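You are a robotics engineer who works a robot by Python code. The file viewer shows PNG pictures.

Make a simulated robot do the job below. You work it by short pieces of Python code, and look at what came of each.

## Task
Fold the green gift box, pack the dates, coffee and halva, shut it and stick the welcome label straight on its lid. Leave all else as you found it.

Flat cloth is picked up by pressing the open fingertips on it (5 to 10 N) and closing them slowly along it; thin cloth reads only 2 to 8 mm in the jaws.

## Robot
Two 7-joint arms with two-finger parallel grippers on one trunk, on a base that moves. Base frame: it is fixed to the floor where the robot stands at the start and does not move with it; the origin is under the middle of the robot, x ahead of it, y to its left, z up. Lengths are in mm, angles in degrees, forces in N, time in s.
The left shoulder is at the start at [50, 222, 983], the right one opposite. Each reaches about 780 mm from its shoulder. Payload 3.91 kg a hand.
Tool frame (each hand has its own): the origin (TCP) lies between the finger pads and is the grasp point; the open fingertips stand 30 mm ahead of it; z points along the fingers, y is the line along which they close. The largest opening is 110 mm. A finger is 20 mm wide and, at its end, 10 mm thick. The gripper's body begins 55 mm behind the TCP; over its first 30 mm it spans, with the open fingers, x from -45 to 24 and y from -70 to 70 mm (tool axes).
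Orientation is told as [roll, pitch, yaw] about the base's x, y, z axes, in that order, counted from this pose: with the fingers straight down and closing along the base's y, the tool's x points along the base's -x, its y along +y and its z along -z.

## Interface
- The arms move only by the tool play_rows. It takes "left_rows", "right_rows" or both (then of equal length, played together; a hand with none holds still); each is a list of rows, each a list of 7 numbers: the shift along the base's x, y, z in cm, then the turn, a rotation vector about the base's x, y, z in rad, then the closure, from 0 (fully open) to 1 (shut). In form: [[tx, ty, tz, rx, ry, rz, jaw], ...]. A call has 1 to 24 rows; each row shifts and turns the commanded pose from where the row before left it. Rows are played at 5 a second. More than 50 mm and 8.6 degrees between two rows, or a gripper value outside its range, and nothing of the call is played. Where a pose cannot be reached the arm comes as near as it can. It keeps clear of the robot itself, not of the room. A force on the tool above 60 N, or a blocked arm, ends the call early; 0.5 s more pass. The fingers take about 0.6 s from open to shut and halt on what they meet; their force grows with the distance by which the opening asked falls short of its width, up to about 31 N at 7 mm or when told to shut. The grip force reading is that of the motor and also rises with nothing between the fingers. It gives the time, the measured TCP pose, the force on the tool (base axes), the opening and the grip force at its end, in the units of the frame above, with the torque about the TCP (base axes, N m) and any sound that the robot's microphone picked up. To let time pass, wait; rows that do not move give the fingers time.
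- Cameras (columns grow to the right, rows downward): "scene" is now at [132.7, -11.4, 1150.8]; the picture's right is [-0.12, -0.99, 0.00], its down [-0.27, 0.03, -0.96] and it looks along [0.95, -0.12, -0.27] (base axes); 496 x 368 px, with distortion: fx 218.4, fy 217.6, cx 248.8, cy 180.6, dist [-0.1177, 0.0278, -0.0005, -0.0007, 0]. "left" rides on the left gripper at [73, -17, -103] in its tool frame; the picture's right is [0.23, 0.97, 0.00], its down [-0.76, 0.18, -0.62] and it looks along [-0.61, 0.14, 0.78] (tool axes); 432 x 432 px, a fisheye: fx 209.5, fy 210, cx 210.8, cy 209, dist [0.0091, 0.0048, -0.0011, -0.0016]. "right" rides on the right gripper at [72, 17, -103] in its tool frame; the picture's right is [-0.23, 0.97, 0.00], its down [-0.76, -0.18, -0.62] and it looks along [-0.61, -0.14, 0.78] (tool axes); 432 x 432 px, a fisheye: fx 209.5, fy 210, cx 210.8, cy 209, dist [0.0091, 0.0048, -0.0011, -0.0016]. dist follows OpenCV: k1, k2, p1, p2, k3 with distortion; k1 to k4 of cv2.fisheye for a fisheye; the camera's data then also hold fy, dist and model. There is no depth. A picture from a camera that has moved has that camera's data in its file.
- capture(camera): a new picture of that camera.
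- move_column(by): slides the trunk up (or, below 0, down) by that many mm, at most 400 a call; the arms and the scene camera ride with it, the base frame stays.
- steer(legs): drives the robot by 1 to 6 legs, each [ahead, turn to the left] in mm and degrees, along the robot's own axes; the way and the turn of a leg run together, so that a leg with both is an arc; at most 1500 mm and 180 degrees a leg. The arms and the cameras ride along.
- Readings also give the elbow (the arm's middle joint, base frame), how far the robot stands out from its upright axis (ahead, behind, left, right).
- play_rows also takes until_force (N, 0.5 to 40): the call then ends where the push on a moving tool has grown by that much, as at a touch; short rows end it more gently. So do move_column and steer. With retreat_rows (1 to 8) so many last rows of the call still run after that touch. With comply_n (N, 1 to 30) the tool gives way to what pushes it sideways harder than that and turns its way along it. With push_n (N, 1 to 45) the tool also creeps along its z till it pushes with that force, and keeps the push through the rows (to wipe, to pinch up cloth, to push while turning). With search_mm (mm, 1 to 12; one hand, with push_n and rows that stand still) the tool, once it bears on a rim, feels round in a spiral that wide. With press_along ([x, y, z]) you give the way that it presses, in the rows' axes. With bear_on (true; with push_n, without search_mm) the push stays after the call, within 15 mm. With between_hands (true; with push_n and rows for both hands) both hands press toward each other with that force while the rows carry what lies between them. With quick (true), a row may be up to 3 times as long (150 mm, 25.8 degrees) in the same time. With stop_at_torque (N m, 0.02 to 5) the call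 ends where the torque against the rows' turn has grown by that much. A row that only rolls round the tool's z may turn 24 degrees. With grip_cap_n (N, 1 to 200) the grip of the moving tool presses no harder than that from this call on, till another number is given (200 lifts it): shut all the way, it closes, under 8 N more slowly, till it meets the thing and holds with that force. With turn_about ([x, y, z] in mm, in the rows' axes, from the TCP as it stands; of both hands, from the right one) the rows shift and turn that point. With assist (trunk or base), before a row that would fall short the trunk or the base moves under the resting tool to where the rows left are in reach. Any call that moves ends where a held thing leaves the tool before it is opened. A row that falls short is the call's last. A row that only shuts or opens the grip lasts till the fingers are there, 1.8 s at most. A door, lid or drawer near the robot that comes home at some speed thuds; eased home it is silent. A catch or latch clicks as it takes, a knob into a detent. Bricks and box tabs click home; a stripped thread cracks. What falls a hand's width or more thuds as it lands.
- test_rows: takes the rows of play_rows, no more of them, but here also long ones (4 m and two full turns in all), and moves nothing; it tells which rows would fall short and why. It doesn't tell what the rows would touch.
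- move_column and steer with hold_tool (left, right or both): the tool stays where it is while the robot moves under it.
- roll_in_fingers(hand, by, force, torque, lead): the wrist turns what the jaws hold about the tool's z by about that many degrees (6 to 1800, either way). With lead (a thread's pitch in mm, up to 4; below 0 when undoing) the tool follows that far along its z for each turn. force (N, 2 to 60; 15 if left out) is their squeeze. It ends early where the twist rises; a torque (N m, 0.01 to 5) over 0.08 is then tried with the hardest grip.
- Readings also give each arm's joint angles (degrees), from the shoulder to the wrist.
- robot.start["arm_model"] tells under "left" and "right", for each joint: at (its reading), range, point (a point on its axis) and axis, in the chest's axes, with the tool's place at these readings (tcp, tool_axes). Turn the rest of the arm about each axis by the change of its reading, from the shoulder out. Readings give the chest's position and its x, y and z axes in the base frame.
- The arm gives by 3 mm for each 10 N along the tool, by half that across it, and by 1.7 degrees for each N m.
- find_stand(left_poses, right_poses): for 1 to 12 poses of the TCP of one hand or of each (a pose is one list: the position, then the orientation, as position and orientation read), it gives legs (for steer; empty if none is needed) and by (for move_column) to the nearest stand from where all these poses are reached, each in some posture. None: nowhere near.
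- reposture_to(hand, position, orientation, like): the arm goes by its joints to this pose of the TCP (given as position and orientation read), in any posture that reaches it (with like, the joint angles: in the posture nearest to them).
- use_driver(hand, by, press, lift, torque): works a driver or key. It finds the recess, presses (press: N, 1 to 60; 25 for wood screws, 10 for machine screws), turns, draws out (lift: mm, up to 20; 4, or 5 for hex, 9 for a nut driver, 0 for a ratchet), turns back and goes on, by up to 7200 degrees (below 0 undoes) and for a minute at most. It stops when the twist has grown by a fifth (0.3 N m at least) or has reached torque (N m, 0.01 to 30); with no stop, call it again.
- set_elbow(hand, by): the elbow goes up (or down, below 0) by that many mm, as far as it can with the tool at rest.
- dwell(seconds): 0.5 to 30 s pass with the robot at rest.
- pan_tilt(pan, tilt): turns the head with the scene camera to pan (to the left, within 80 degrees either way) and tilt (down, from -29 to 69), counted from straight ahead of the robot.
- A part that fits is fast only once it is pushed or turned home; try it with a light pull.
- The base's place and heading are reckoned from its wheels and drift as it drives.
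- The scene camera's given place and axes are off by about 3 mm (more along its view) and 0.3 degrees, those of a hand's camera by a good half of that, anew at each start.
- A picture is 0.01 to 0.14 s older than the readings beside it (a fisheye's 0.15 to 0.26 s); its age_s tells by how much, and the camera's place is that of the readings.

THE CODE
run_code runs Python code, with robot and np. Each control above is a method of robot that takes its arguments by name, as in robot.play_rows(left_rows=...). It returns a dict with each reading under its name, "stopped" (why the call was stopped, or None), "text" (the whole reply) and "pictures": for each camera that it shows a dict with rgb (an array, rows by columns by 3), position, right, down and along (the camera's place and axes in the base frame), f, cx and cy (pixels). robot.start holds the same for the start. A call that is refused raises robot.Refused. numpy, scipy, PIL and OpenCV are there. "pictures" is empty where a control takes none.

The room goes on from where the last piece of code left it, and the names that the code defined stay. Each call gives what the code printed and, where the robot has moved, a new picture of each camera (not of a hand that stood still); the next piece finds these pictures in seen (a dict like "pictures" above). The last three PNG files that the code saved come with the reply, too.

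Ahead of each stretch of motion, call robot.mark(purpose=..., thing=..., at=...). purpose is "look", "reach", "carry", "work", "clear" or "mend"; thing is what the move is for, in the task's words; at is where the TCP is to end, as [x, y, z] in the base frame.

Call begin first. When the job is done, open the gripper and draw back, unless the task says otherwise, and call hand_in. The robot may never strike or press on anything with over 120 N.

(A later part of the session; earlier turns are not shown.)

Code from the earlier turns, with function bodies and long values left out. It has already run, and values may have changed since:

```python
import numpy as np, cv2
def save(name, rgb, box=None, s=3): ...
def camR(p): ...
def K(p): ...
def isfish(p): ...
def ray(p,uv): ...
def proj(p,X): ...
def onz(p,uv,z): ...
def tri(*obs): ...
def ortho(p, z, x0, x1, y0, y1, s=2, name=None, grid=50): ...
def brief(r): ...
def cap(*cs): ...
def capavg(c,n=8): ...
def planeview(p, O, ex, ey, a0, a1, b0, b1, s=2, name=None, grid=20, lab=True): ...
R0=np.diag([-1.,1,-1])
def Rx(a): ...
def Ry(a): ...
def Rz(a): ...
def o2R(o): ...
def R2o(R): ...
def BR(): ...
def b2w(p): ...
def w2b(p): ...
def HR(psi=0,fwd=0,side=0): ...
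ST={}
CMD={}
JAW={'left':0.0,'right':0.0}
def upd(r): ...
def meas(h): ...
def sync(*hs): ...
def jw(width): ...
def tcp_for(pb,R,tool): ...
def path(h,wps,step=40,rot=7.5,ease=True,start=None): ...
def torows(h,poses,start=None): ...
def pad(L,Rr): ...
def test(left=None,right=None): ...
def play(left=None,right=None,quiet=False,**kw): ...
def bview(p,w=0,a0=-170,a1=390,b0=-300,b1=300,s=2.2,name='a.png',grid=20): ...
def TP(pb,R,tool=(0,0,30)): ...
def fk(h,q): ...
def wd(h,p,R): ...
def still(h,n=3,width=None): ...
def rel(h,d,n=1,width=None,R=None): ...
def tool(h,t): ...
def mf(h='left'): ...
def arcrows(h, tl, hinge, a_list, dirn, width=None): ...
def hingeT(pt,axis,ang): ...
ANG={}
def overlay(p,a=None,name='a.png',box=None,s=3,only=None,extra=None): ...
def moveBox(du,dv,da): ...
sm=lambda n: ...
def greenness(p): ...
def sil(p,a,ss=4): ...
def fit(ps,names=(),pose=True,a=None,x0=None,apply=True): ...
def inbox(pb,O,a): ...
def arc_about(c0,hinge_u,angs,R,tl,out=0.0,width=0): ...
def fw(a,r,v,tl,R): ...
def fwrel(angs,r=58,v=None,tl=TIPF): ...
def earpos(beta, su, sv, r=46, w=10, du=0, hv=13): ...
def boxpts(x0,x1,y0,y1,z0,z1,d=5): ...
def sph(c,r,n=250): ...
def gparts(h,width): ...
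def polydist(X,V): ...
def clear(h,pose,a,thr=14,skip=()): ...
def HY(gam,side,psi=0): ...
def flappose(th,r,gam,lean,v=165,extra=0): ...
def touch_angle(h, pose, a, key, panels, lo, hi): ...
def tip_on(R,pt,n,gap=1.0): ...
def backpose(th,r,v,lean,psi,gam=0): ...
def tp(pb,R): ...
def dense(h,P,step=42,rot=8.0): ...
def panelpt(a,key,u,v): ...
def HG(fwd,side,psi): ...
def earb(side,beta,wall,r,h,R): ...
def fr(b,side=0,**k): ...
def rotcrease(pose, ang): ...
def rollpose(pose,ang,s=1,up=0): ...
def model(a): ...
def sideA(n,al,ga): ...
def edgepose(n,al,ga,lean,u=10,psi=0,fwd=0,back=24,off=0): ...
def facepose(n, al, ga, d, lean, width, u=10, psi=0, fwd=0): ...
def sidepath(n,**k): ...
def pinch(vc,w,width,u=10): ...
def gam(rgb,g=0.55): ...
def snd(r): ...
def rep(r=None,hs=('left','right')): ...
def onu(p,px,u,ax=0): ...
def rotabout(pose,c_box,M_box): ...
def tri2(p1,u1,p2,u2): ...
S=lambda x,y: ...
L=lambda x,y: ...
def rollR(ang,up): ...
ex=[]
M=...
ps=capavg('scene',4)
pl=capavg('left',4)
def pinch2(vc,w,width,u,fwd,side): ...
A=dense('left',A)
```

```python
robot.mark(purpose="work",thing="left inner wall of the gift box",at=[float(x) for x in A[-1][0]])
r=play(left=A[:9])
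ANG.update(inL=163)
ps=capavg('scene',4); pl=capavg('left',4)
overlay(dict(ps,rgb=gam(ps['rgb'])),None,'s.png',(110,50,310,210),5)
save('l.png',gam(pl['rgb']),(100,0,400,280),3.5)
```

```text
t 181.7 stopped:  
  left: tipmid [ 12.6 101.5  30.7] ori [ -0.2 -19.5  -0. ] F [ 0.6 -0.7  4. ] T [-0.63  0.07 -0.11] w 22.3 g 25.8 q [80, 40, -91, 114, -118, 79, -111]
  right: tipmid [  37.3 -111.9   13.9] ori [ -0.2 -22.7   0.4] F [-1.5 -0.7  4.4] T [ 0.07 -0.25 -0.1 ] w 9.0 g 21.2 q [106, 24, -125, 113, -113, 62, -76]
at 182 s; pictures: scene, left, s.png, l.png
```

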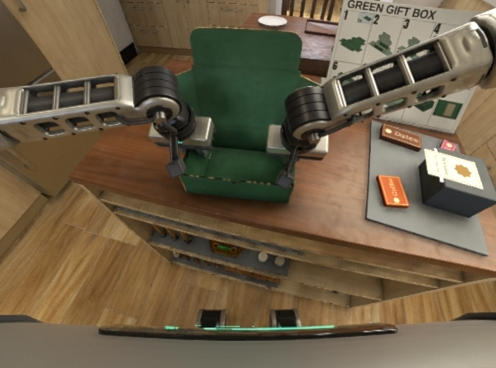

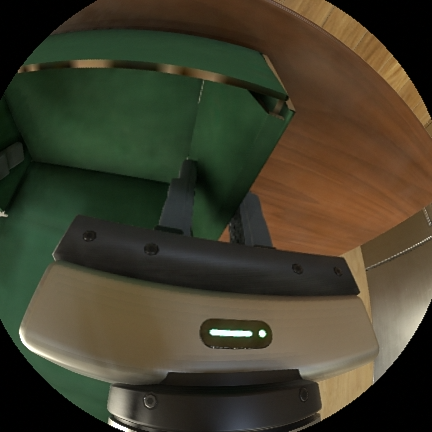

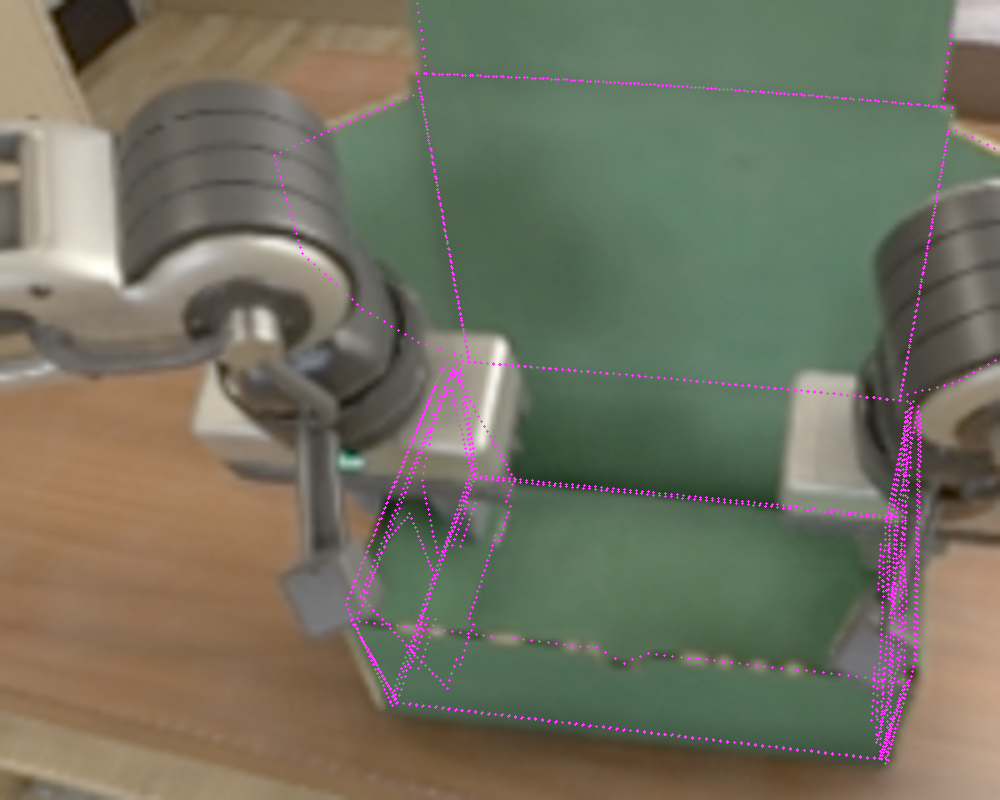

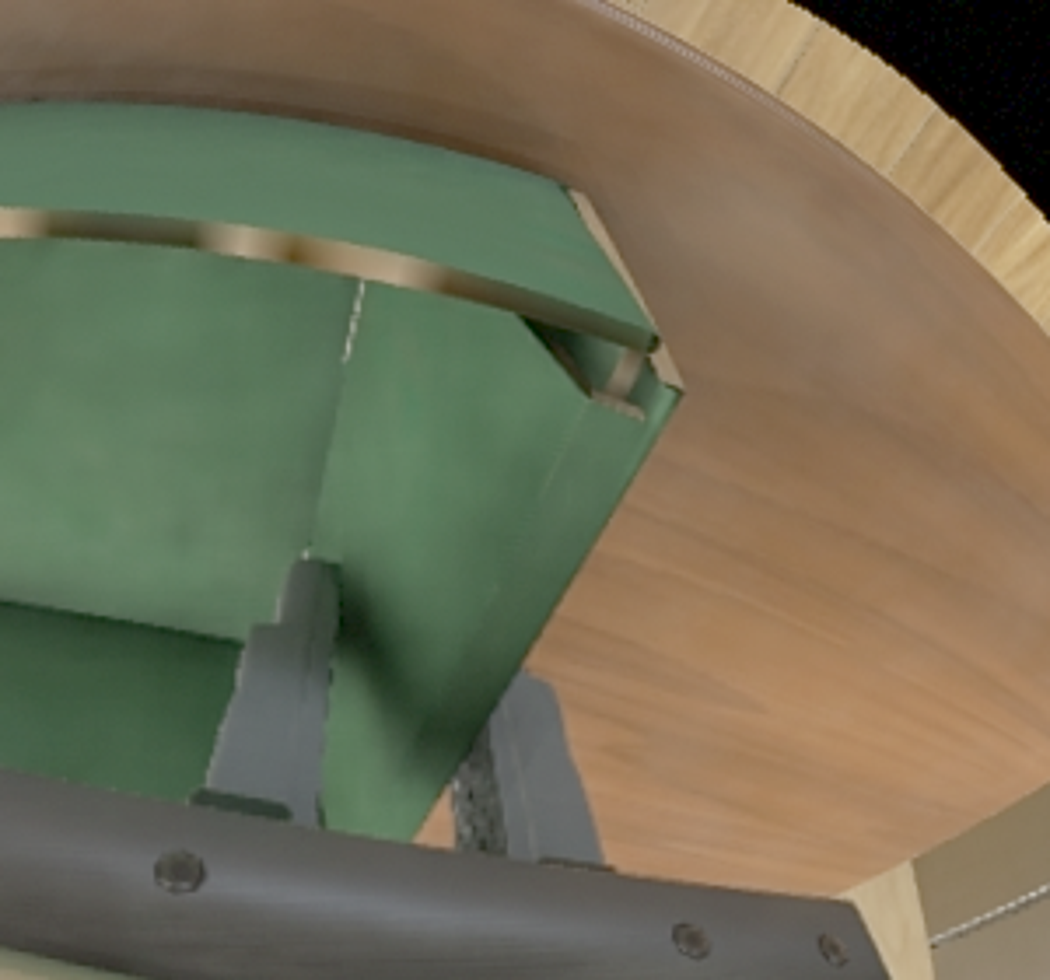

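```python
pl=capavg('left',10)
print(w2b(pl['position']))
save('l.png',np.clip(gam(pl['rgb']).astype(float)*1.2,0,255),(240,80,305,130),14)
for k,(x,y) in {'tab f':(362,282),'tab f2':(346,360),'sh':(318,530),'tab b':(306,553)}.items():
    px=(100+(x+.5)/3.5-.5,(y+.5)/3.5-.5)
    print(k,[np.round(onu(pl,px,w,2),1).tolist() for w in(0,3,6)])
r=robot.dwell(seconds=0.5); upd(r); rep(r); print(JAW, 110*(1-JAW['left']))
```

```text
[-99.7225702  86.3145233 131.1      ]
tab f [[-43.5, 82.9, 0.0], [-44.8, 83.0, 3.0], [-46.1, 83.1, 6.0]]
tab f2 [[-26.0, 83.1, 0.0], [-27.7, 83.2, 3.0], [-29.4, 83.3, 6.0]]
sh [[21.0, 84.7, 0.0], [18.3, 84.7, 3.0], [15.5, 84.7, 6.0]]
tab b [[29.5, 82.8, 0.0], [26.5, 82.9, 3.0], [23.5, 83.0, 6.0]]
t 182.3 stopped:  {'left_mean force': [0.07, -1.58, 0.56], 'right_mean force': [-0.62, 1.09, 2.9]}
  left: tipmid [ 12.1 103.4  27.3] ori [  0.8 -19.1  -0.3] F [ 0.6 -2.3 -1.1] T [-0.09 -0.03  0.02] w 24.7 g 1.3 q [80, 40, -91, 114, -119, 80, -111]
  right: tipmid [  38.1 -110.3   13.2] ori [ -0.1 -22.8   0.4] F [-1.   0.9  3.3] T [ 0.11 -0.03 -0.02] w 9.0 g 20.8 q [106, 24, -125, 113, -113, 62, -76]
{'left': 0.7818181818181819, 'right': 0.9636363636363636} 23.999999999999996
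at 182 s; pictures: scene, left, l.png
```

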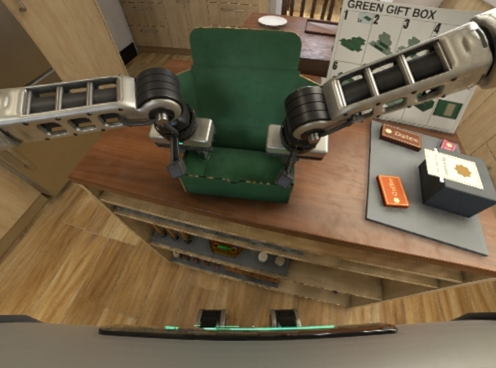

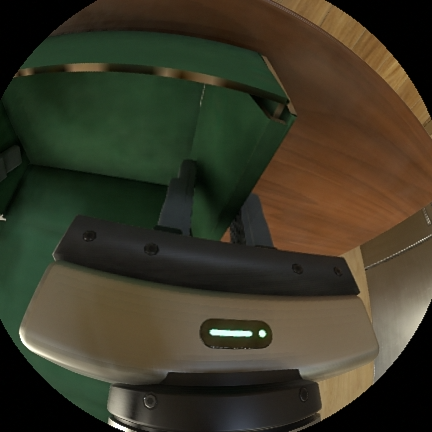

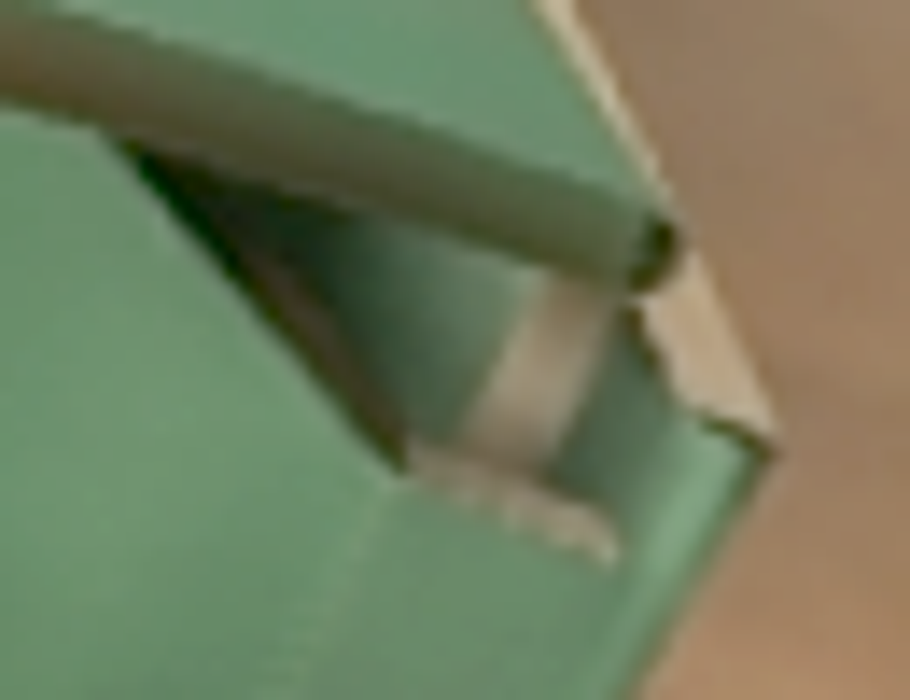

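```python
A=[pinch2(106,26,21,13,22.5,2),pinch2(108.5,24,18,14,26,3),pinch2(111,22,16,15,29,4),pinch2(113,20,15,15,32,5),pinch2(114.5,19,15,15,32,5.5)]
A+=[A[-1]]*2
r=play(left=A)
pl=capavg('left',6)
save('l.png',gam(pl['rgb']),(150,20,360,240),5)
print(w2b(pl['position']))
```

```text
t 183.7 stopped:  {'left_mean force': [-2.02, -8.97, 19.21], 'right_mean force': [1.28, 3.8, 1.56]}
  left: tipmid [ 15.6 108.   28.3] ori [  4.9 -32.5  -3.2] F [-3.2 -8.6 19. ] T [-0.68  0.1  -0.21] w 17.1 g 10.7 q [78, 42, -95, 122, -138, 79, -103]
  right: tipmid [  38.  -110.3   13.2] ori [  0.2 -22.7   0.3] F [2.2 4.1 2.2] T [ 0.09  0.08 -0.08] w 9.0 g 20.9 q [105, 24, -125, 113, -113, 62, -76]
[-118.3066282   88.4032522  100.7      ]
at 184 s; pictures: scene, left, l.png
```

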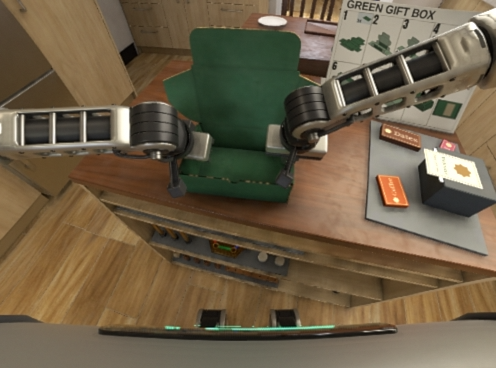

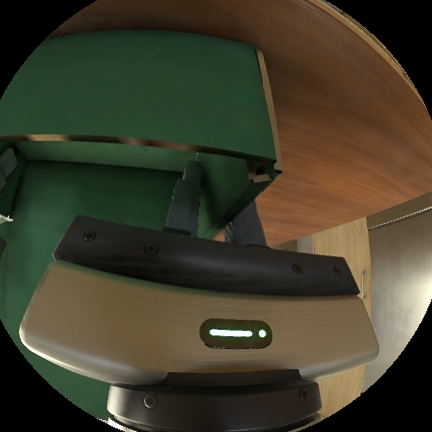

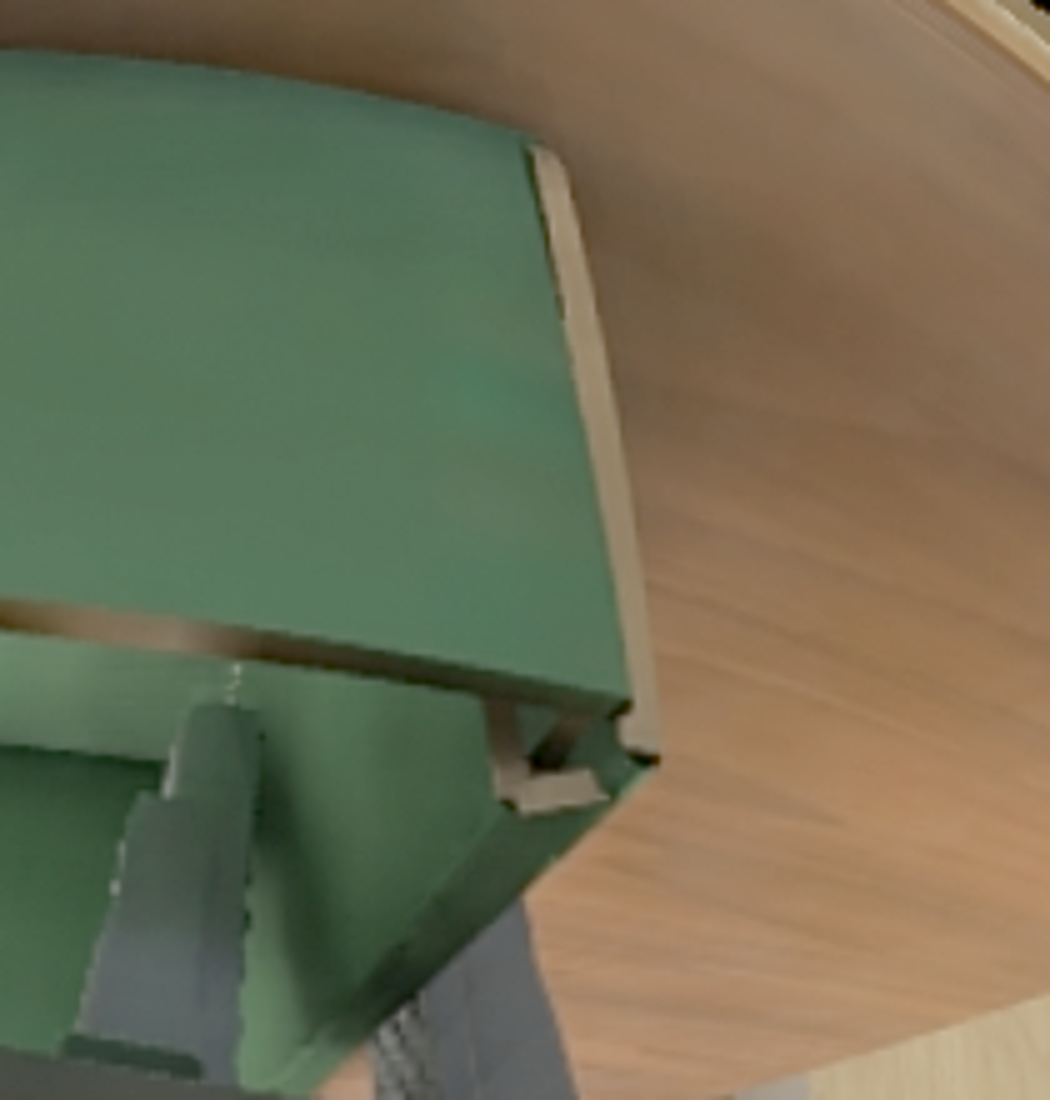

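```python
for k,(x,y) in {'tab':(234,682)}.items():
    px=(150+(x+.5)/5-.5,20+(y+.5)/5-.5)
    print(k,[np.round(onu(pl,px,w,2),1).tolist() for w in(0,2,4)])
for k,(x,y) in {'br in':(520,815),'br out':(612,798),'outer top':(660,765),'inner top':(497,800)}.items():
    px=(150+(x+.5)/5-.5,20+(y+.5)/5-.5)
    print(k,[np.round(onu(pl,px,u),1).tolist() for u in(-72.5,-69)])
A=[pinch2(114.5,25,15,15,32,5.5),pinch2(114.5,29,15,15,32,5.5)]
A+=[A[-1]]*2
r=play(left=A)
pl=capavg('left',6)
save('l.png',gam(pl['rgb']),(150,20,360,240),5)
print(w2b(pl['position']))
```

```text
tab [[37.6, 98.5, 0.0], [34.5, 98.3, 2.0], [31.4, 98.1, 4.0]]
br in [[-72.5, 106.8, 76.5], [-69.0, 108.2, 74.7]]
br out [[-72.5, 112.2, 74.6], [-69.0, 114.0, 72.6]]
outer top [[-72.5, 115.5, 72.0], [-69.0, 117.5, 69.8]]
inner top [[-72.5, 105.5, 75.9], [-69.0, 106.8, 74.0]]
t 184.6 stopped:  {'left_mean force': [0.69, -7.08, 0.52], 'right_mean force': [-0.82, 6.35, 1.56]}
  left: tipmid [ 14.5 110.5  29.3] ori [  5.4 -32.1  -3.2] F [ 0.6 -7.6  0.7] T [-0.38 -0.12 -0.07] w 15.8 g 5.7 q [78, 42, -95, 122, -137, 80, -103]
  right: tipmid [  37.6 -109.5   13. ] ori [  0.2 -22.7   0.3] F [0.2 7.  1.8] T [ 0.04 -0.01 -0.05] w 9.0 g 21.5 q [106, 24, -125, 113, -113, 62, -76]
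[-118.83124899   90.16528881  100.5       ]
at 185 s; pictures: scene, left, l.png
```

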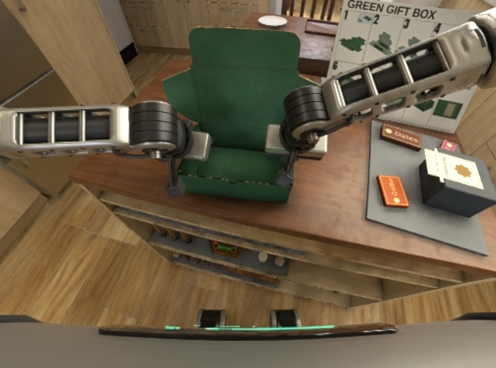

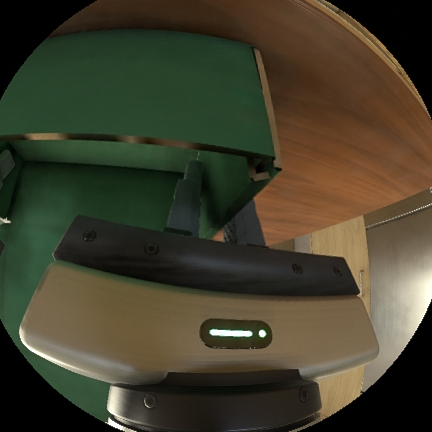

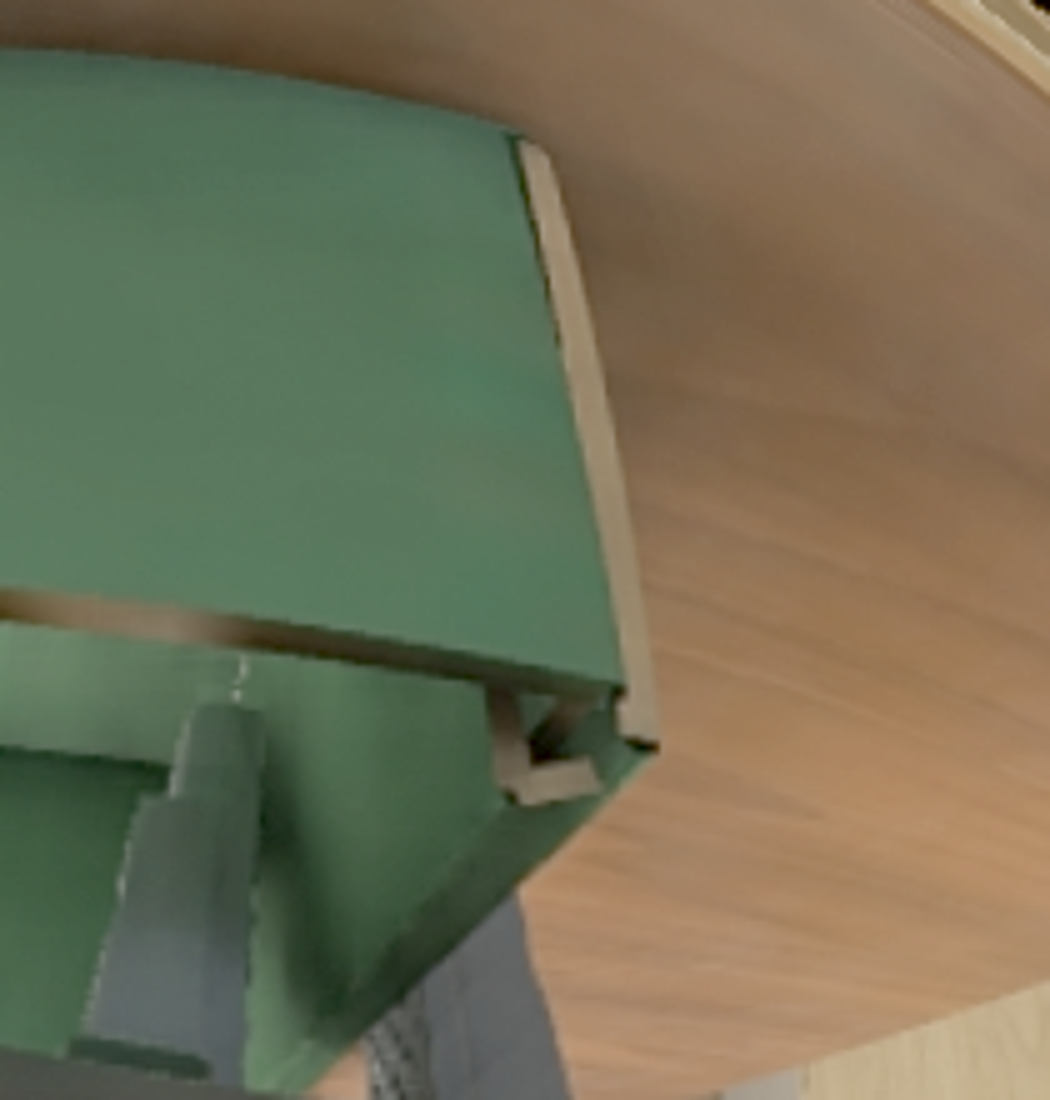

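```python
A=[pinch2(115,29.5,11.5,15,32,5.5)]*4
r=play(left=A)
pl=capavg('left',6)
save('l.png',gam(pl['rgb']),(150,20,360,240),5)
print(w2b(pl['position']))
```

```text
t 185.8 stopped:  {'left_mean force': [0.34, -5.69, -0.3], 'right_mean force': [-0.46, 5.86, 2.2]}
  left: tipmid [ 14.4 112.7  29.8] ori [  5.6 -31.9  -3. ] F [-0.2 -5.4  0.2] T [-0.19  0.02 -0.08] w 12.6 g 4.1 q [78, 42, -95, 122, -137, 80, -103]
  right: tipmid [  37.6 -109.9   13. ] ori [  0.2 -22.7   0.3] F [-0.4  5.5  1.9] T [ 0.08 -0.03 -0.12] w 9.0 g 20.3 q [106, 24, -125, 113, -113, 62, -76]
[-116.23288529   91.00701685  101.1       ]
at 186 s; pictures: scene, left, l.png
```

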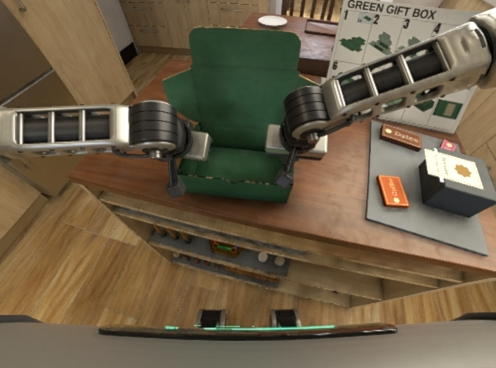

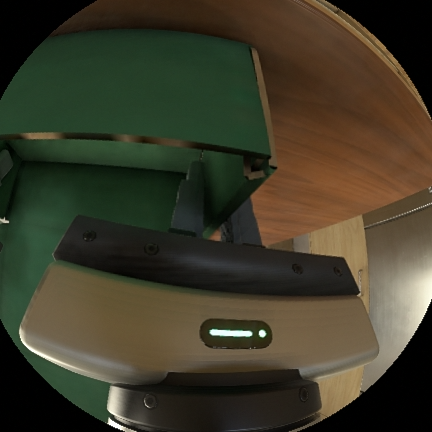

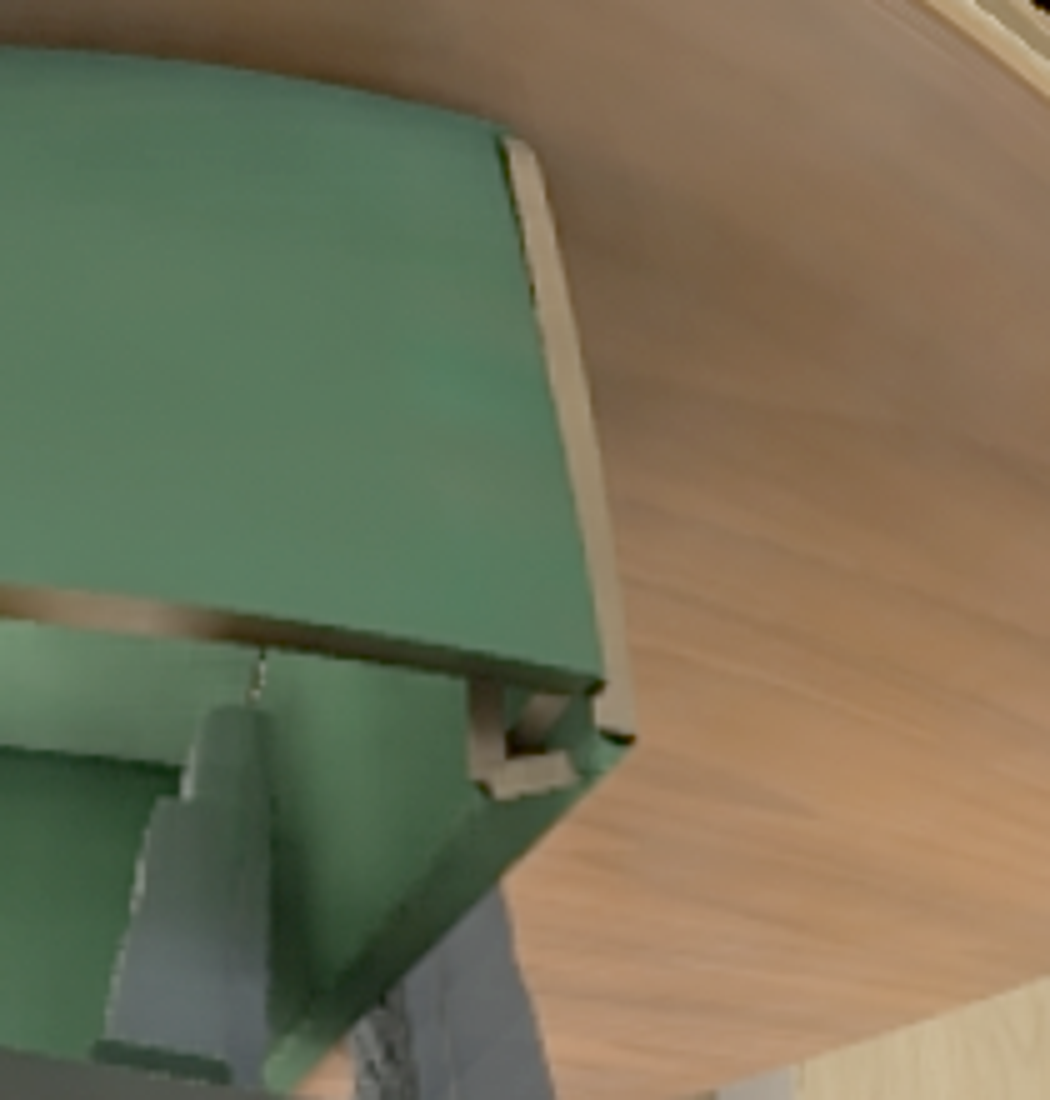

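```python
A=[pinch2(115,w,11.5,15,32,5.5) for w in(24.5,19.5,14.5,10,6,2,-2,-5)]
robot.mark(purpose="work",thing="left inner wall of the gift box",at=[float(x) for x in pinch2(113,10,12,15,32,5.5)[0]])
r=play(left=A+[A[-1]]*2,until_force=38)
pl=capavg('left',6)
save('l.png',gam(pl['rgb']),(150,20,360,240),5)
print(w2b(pl['position'])); print([k for k in r if k not in ST or True])
```

```text
t 188.0 stopped:  {'left_mean force': [-4.17, -0.46, 33.98], 'right_mean force': [2.04, 5.67, 0.5], 'heard': 'click, click'}
  left: tipmid [ 14.6 112.5   9.7] ori [  5.4 -31.3  -3.2] F [-4.1  0.5 33.2] T [-0.39  1.02 -0.06] w 12.9 g 6.0 q [76, 42, -96, 120, -139, 78, -104]
  right: tipmid [  37.6 -110.6   13.2] ori [  0.2 -22.7   0.2] F [3.4 4.5 1. ] T [ 0.05  0.07 -0.16] w 9.0 g 21.3 q [105, 24, -125, 113, -113, 62, -76]
   SOUND ['heard: click, click']
[-116.63083758   91.04743936   83.8       ]
['stopped', 'text', 't', 'left_position', 'left_orientation', 'left_contact_force', 'left_mean force', 'left_ft_torque', 'left_width', 'left_grip_force', 'left_joint angles', 'left_elbow', 'right_position', 'right_orientation', 'right_contact_force', 'right_mean force', 'right_ft_torque', 'right_width', 'right_grip_force', 'right_joint angles', 'right_elbow', "left joints allow a turn about the tool's z of", 'trunk travel left (down, up)', 'robot x, y, heading', 'stands out', 'chest position', 'chest axes', 'head pan, tilt', 'heard', 'stops so far', 'pictures']
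at 188 s; pictures: scene, left, l.png
```

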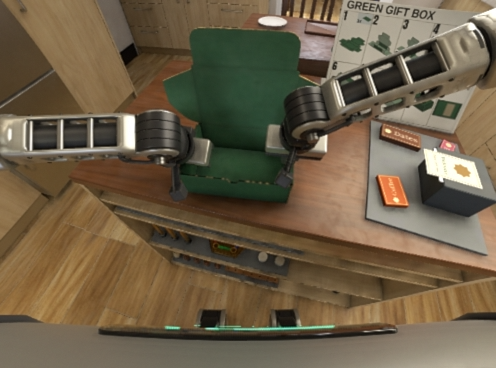

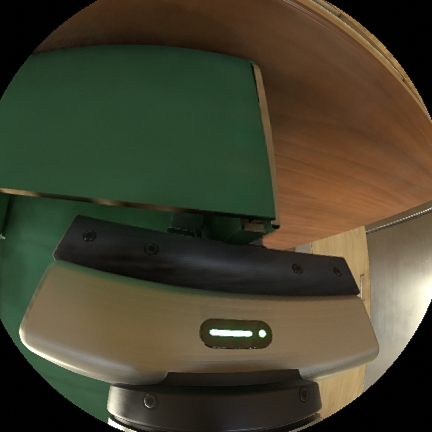

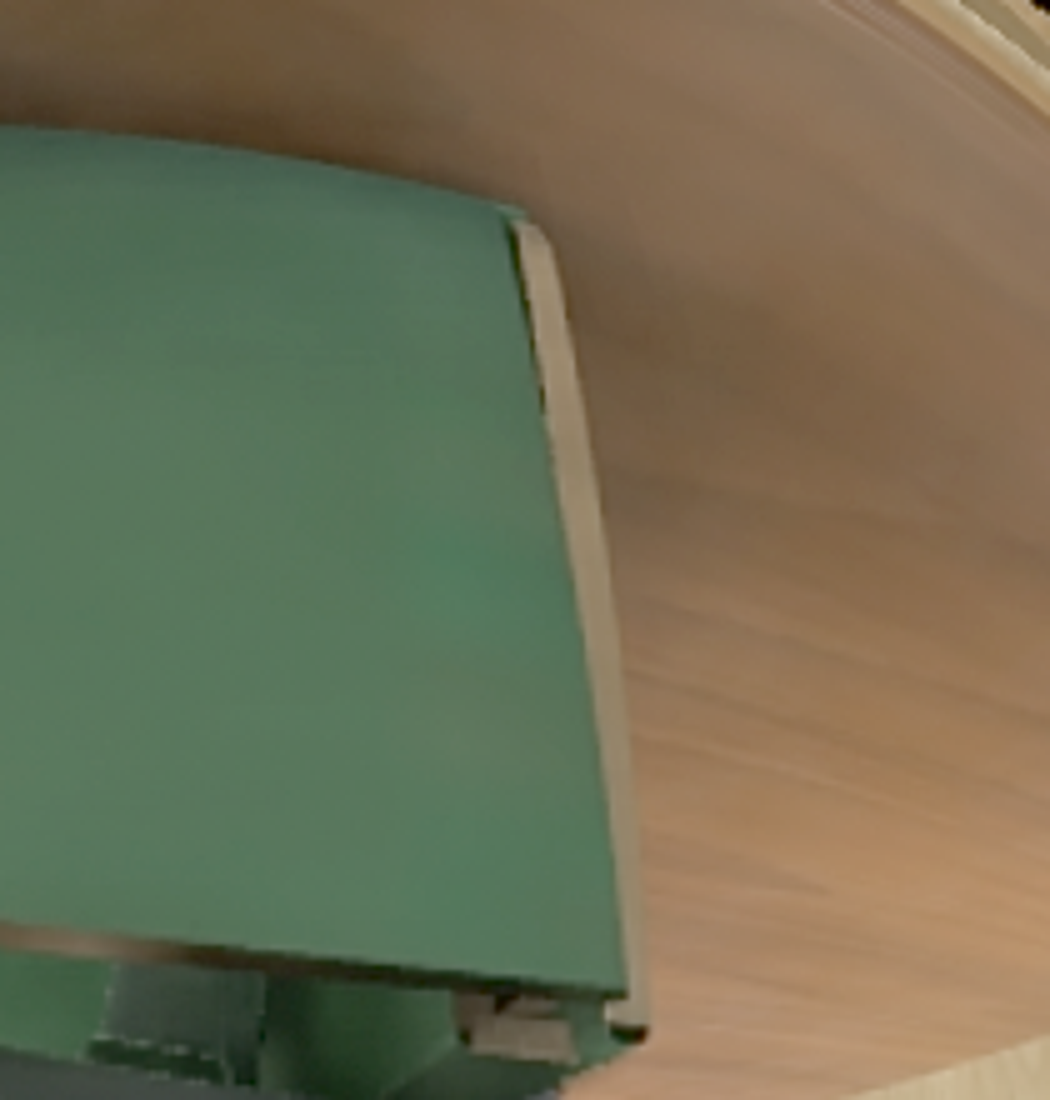

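```python
def capavg(c,n=8):
    rs=[robot.capture(camera=c) for i in range(n)]
    for q in rs:
        if 'heard' in q: print('heard in capture',q['heard'])
    ps=[q['pictures'][c] for q in rs]
    p=dict(ps[-1]); p['rgb']=np.clip(np.mean([np.asarray(q['rgb'],float) for q in ps],0),0,255).round().astype(np.uint8); return p
print(list(robot.capture(camera='left').keys()))
q1=pinch2(111,14,26,15,31,3); q2=pinch2(109,26,28,26,23,0)
robot.mark(purpose="clear",thing="left wall of the gift box",at=[float(x) for x in q2[0]])
r=play(left=path('left',[(q1[0],q1[1],26,2),(q2[0],q2[1],28,2)])+[q2])
ANG.update(sideL=90,inL=180)
pl=capavg('left',10); pr=capavg('right',10)
save('l.png',np.clip(gam(pl['rgb']).astype(float)*1.3,0,255),(150,0,380,200),5)
save('r.png',np.clip(gam(pr['rgb']).astype(float)*1.3,0,255),(50,0,280,200),5)
print(w2b(pl['position']),w2b(pr['position']))
```

```text
['stopped', 'text', 'taken', 'pictures']
t 189.5 stopped:  
  left: tipmid [ 26.8 108.9  26.6] ori [ -0.3 -23.1   0.1] F [ 0.1 -0.  -0.2] T [ 0.01 -0.   -0.01] w 28.3 g 0.0 q [79, 41, -92, 114, -122, 76, -111]
  right: tipmid [  38.3 -112.4   12.9] ori [ -0.1 -22.7   0.5] F [-0.7  0.3  1.9] T [ 0.06 -0.02  0.04] w 9.0 g 20.6 q [106, 24, -125, 113, -113, 62, -76]
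[-91.51314829  92.91871831 120.5       ] [-78.95066598 -95.11339075 107.2       ]
at 190 s; pictures: scene, left, l.png, r.png
```

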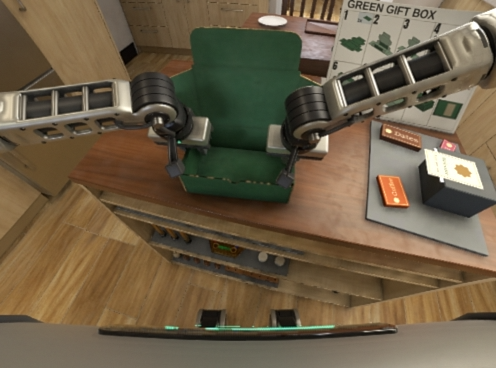

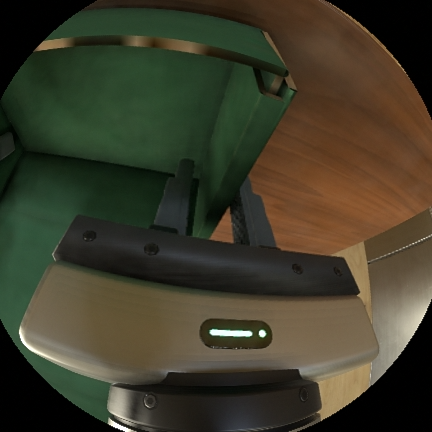

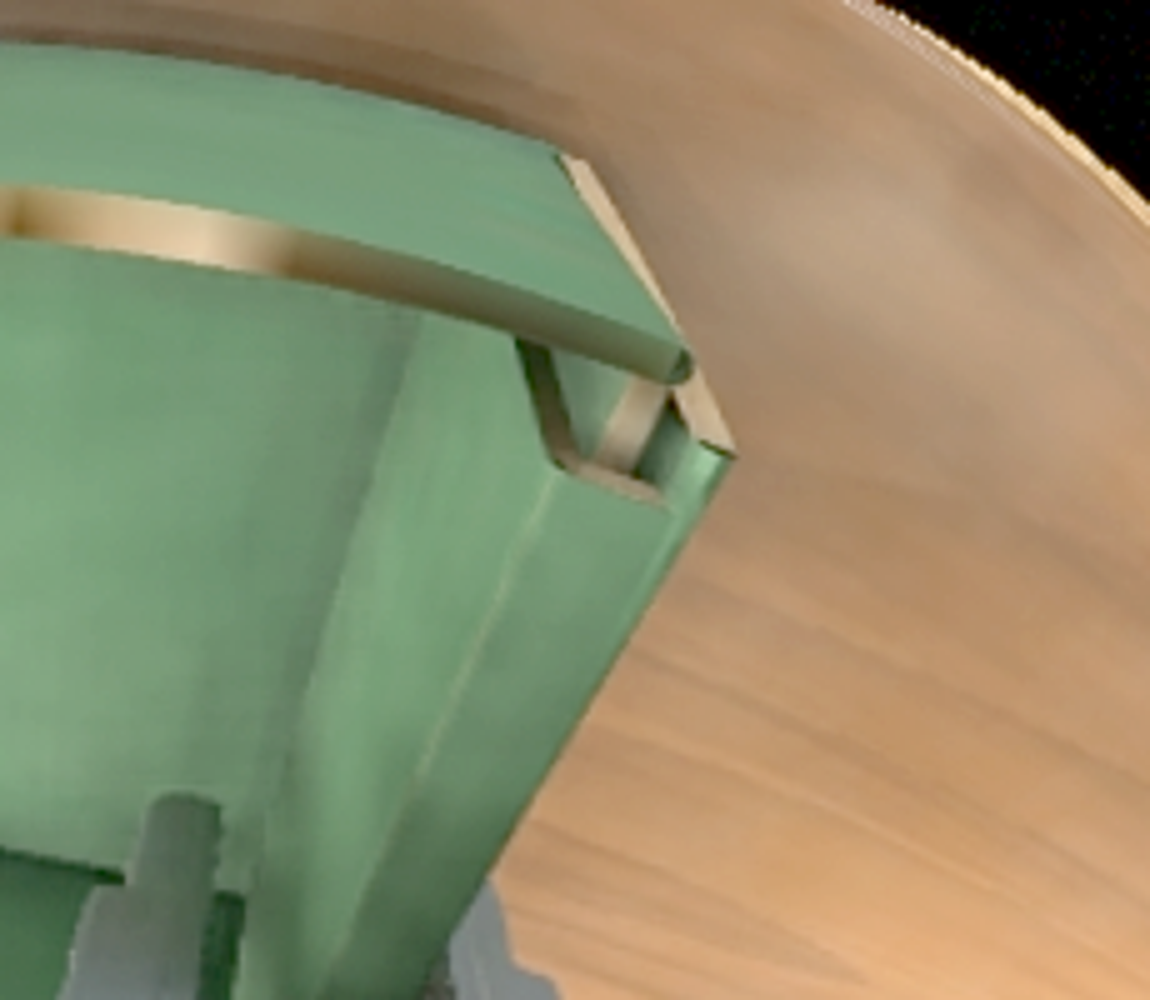

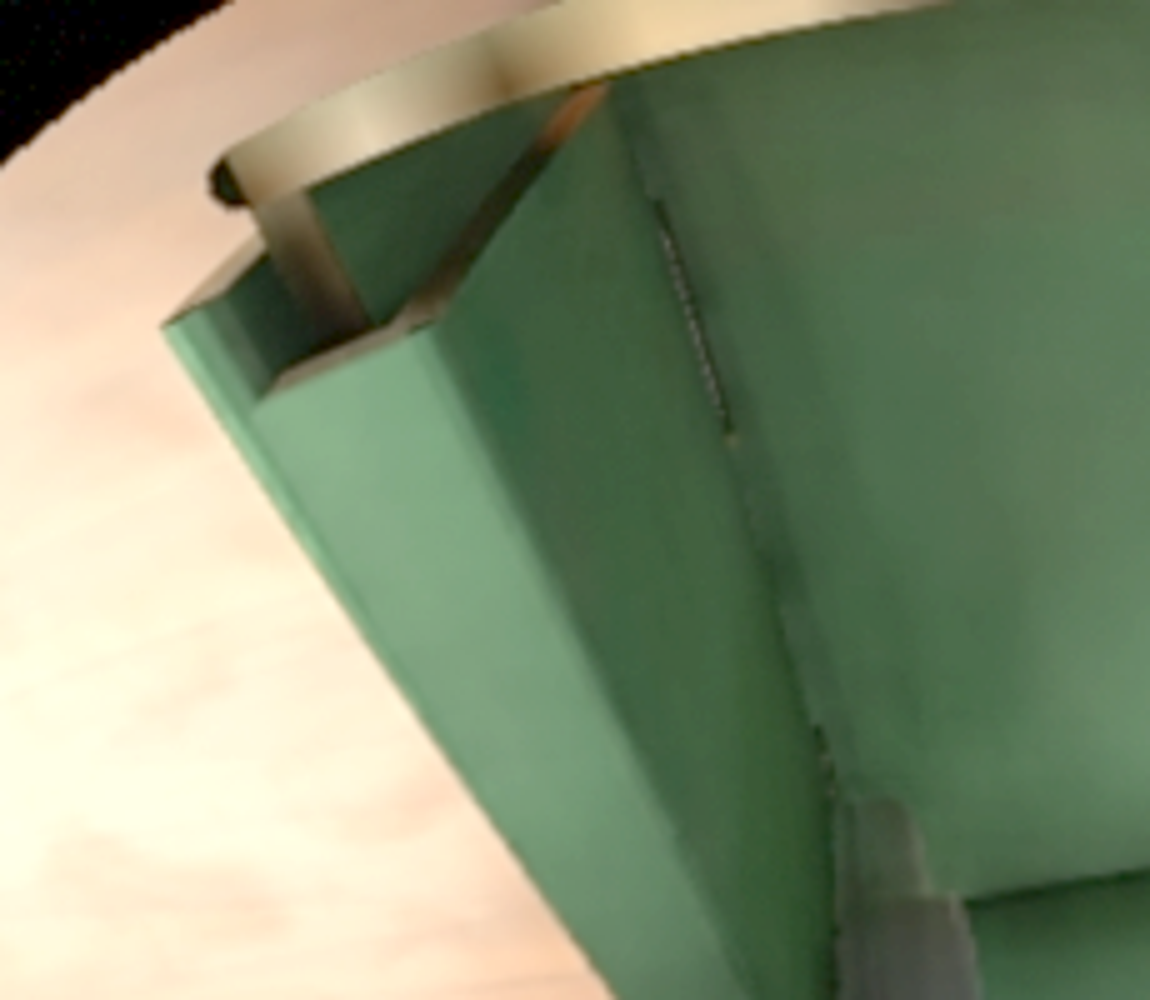

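```python
for nm,p,ox,P in(('L',pl,150,[(565,473),(668,508),(735,456)]),('R',pr,50,[(415,333),(252,408),(163,325)])):
    q=[onu(p,(ox+(x+.5)/5-.5,(y+.5)/5-.5),u) for (x,y),u in zip(P,(-69,-69,-72.5))]
    print(nm,np.round(q,1).tolist(),'tilt',round(np.degrees(np.arctan2(q[0][2]-q[1][2],abs(q[0][1]-q[1][1]))),1))
ps=capavg('scene',10); save('s.png',gam(ps['rgb']),(150,110,330,215),6)
```

```text
L [[-69.0, 105.7, 75.5], [-69.0, 111.1, 75.4], [-72.5, 113.3, 74.3]] tilt 0.3
R [[-69.0, -107.0, 73.4], [-69.0, -113.2, 73.8], [-72.5, -117.0, 69.4]] tilt -4.3
at 190 s; pictures: s.png
```

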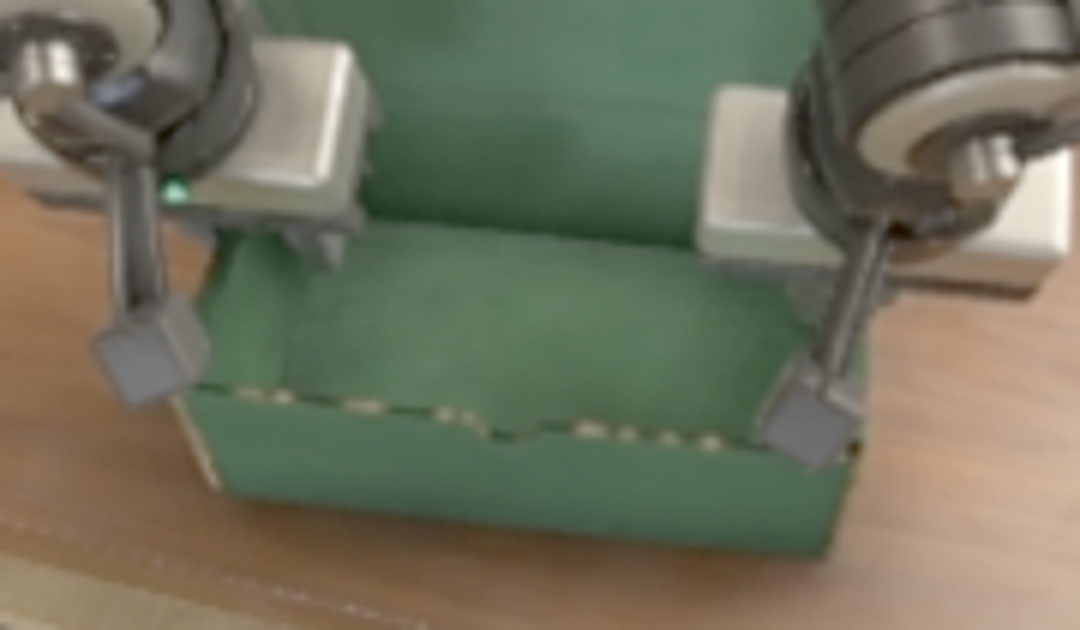

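```python
ps=capavg('scene',8)
def lidframe(a):
    p0,n0=panelpt(a,'lid',71.5+72,0); p1,_=panelpt(a,'lid',71.5+72+100,0)
    return p0,(p1-p0)/100,n0
M,T=model(ANG); print(np.round(M['lid'],1).tolist(),np.round(M['tuck'],1).tolist(),np.round(M['back'],1).tolist(),np.round(M['front'],1).tolist())
print(lidframe(ANG))
b=fit([ps],['back','lid','flapL','flapR','front'],pose=True,apply=False)
save('s.png',gam(ps['rgb']),(355,100,496,260),7)
```

```text
[[79.0, -102.0, 70.5], [79.0, 102.0, 70.5], [85.1, 102.0, 209.4], [85.1, -102.0, 209.4]] [[85.1, -98.0, 209.4], [85.1, 98.0, 209.4], [87.6, 96.0, 265.9], [88.1, 84.0, 277.8], [88.1, -84.0, 277.8], [87.6, -96.0, 265.9]] [[70.5, -108.5, -0.9], [70.5, 108.5, -0.9], [79.0, 108.5, 70.6], [79.0, -108.5, 70.6]] [[-70.5, -108.5, -0.9], [-70.5, 108.5, -0.9], [-78.0, 108.5, 70.7], [-78.0, 10.0, 70.7], [-77.0, 0.0, 60.8], [-78.0, -10.0, 70.7], [-78.0, -108.5, 70.7]]
(array([80.02508572,  0.        , 70.49351658]), array([0.04361939, 0.        , 0.99904822]), array([-0.99904822,  0.        ,  0.04361939]))
fit [-3.79  0.99  0.29] {'back': np.float64(80.5), 'lid': np.float64(8.5), 'flapL': np.float64(7.7), 'flapR': np.float64(1.1), 'front': np.float64(87.7)} BOX [686.6 196.2 883. ] 6.09
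at 190 s; pictures: s.png
```

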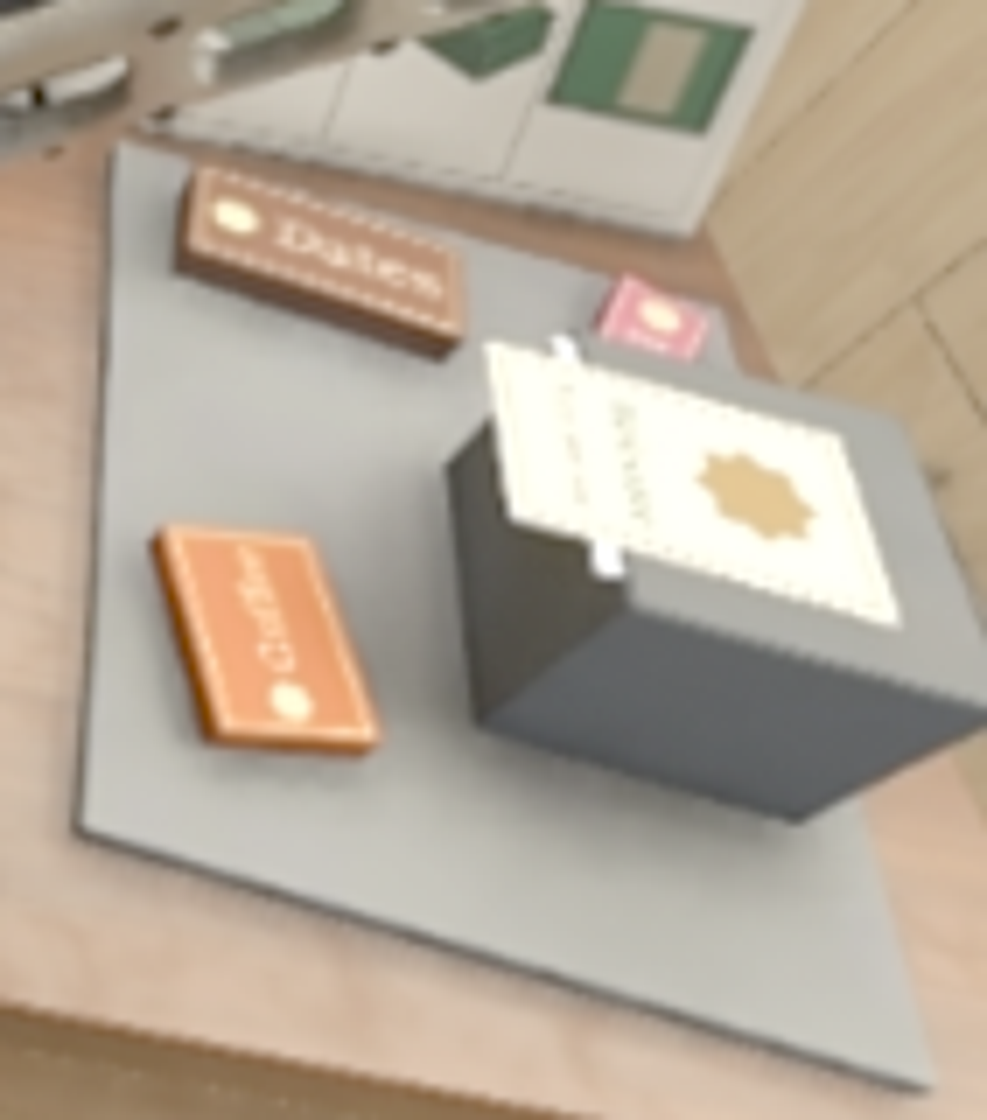

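```python
HINGE=np.array([80.0,0,70.5])
def lidax(al):
    a=np.radians(al); return np.array([np.cos(a),0,np.sin(a)]),np.array([-np.sin(a),0,np.cos(a)])
def flapgrip(sg,al,phi,gam_=30,s=95,d=40,cam=-1,back=0,width=0,H=None):
    H=HINGE if H is None else H
    es,n=lidax(al); f=np.radians(phi); g=np.radians(gam_); V=np.array([0,1.,0])
    ed=sg*np.cos(f)*V+np.sin(f)*n
    z=-(np.cos(g)*es+np.sin(g)*ed); x=cam*(np.cos(g)*ed-np.sin(g)*es); y=np.cross(z,x)
    R=BR()@np.c_[x,y,z]; tip=H+sg*102*V+s*es+d*ed-back*z
    return (TP(tip,R),R,jw(width))
for h,sg in(('left',1),('right',-1)):
    for g in(20,30):
        print(h,g,[round(wd(h,*flapgrip(sg,al,phi,g)[:2])) for al,phi in((87,5),(87,50),(87,95),(110,95),(135,95),(142,95))])
waitL=flapgrip(1,87.5,10,30,back=55,width=30)
print(np.round(w2b(waitL[0])), np.round(BR().T@waitL[1],2))
Rm=HR(20,fwd=18,side=-8)
PL=path('left',[(TP([22,112,95],HR(0,20,0)),HR(0,20,0),28),(TP([15,175,170],HR(45,14,-15)),HR(45,14,-15),30),(waitL[0],waitL[1],30)])
seqL=[flapgrip(1,87.5,10)]+[flapgrip(1,87.5,p) for p in(30,50,70,95)]+[flapgrip(1,a,95) for a in(100,112,124,135,140)]
print(len(PL)); t=test(left=PL[1::2]+[PL[-1]]+seqL)
```

```text
left 20 [500, 420, 398, 281, 223, 231]
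left 30 [500, 392, 361, 255, 232, 250]
right 20 [442, 378, 388, 291, 256, 266]
right 30 [432, 343, 358, 274, 268, 286]
[ 73. 183. 240.] [[ 0.17 -0.98  0.05]
 [-0.85 -0.17 -0.49]
 [ 0.49  0.04 -0.87]]
17
left hand would fall short: row 18, 19 (row 18: joint 3, 4, 5 at its end (1 is at the shoulder); short by 20.0 mm and 8.0 degrees; another posture of the arm reaches the last pose; with assist the robot looks for a place from which the rows are in reach)
at 190 s; pictures: scene
```

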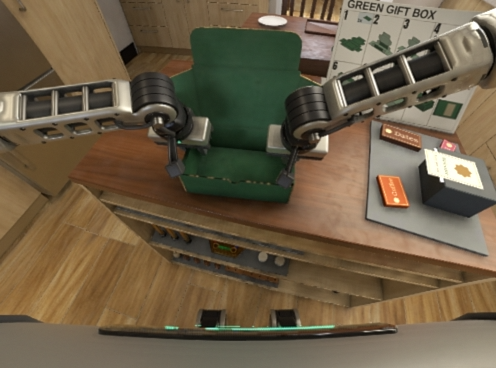

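```python
def HW(psi,fwd=0,side=0): return Rx(side)@Ry(-fwd)@Rz(psi)@R0
def TW(tip,R): return np.array(tip,float)-30*R[:,2]
sync('right') if False else None
Rd=HW(-100)
preD=TW([903,-213,1000],Rd)
PR=path('right',[(CMD['right'][0]+BR()@np.array([0,0,3]),None,28,2),(TP([26,-112,92],HR(-4,20,0)),HR(-4,20,0),28,2),(TW([740,-20,1030],HW(-30,10,0)),HW(-30,10,0),50),(TW([830,-150,1035],HW(-72,3,0)),HW(-72,3,0),75),(preD,Rd,85)],step=48,rot=8.4)
PL=path('left',[(TP([20,111,95],HR(0,20,0)),HR(0,20,0),28,2),(TP([15,175,170],HR(45,14,-15)),HR(45,14,-15),30),(waitL[0],waitL[1],30)],step=48,rot=8.4)
print(len(PR),len(PL))
for h,P in(('right',PR),('left',PL)):
    for q in P:
        c=clear(h,q,ANG,12,skip=('base',))
        if c: print(h,np.round(w2b(q[0]+30*q[1][:,2])),c)
t=test(left=PL,right=PR)
```

```text
18 17
right [  38. -110.   15.] f+/earbR 6, f+/sideR 9, f+/brR 3, f+/inR 4, f-/earbR 10, f-/sideR 7, f-/brR 6, body/sideR 11, body/brR 11, body/inR 11
right [  38. -110.   16.] f+/earbR 12, f+/brR 9, f+/inR 10
right [  32. -111.   54.] f+/earbR 10, f+/brR 7, f+/inR 8
left [ 23. 110.  60.] f-/earbL 11, f-/brL 9, f-/inL 9
every row is in reach
at 190 s; pictures: scene
```

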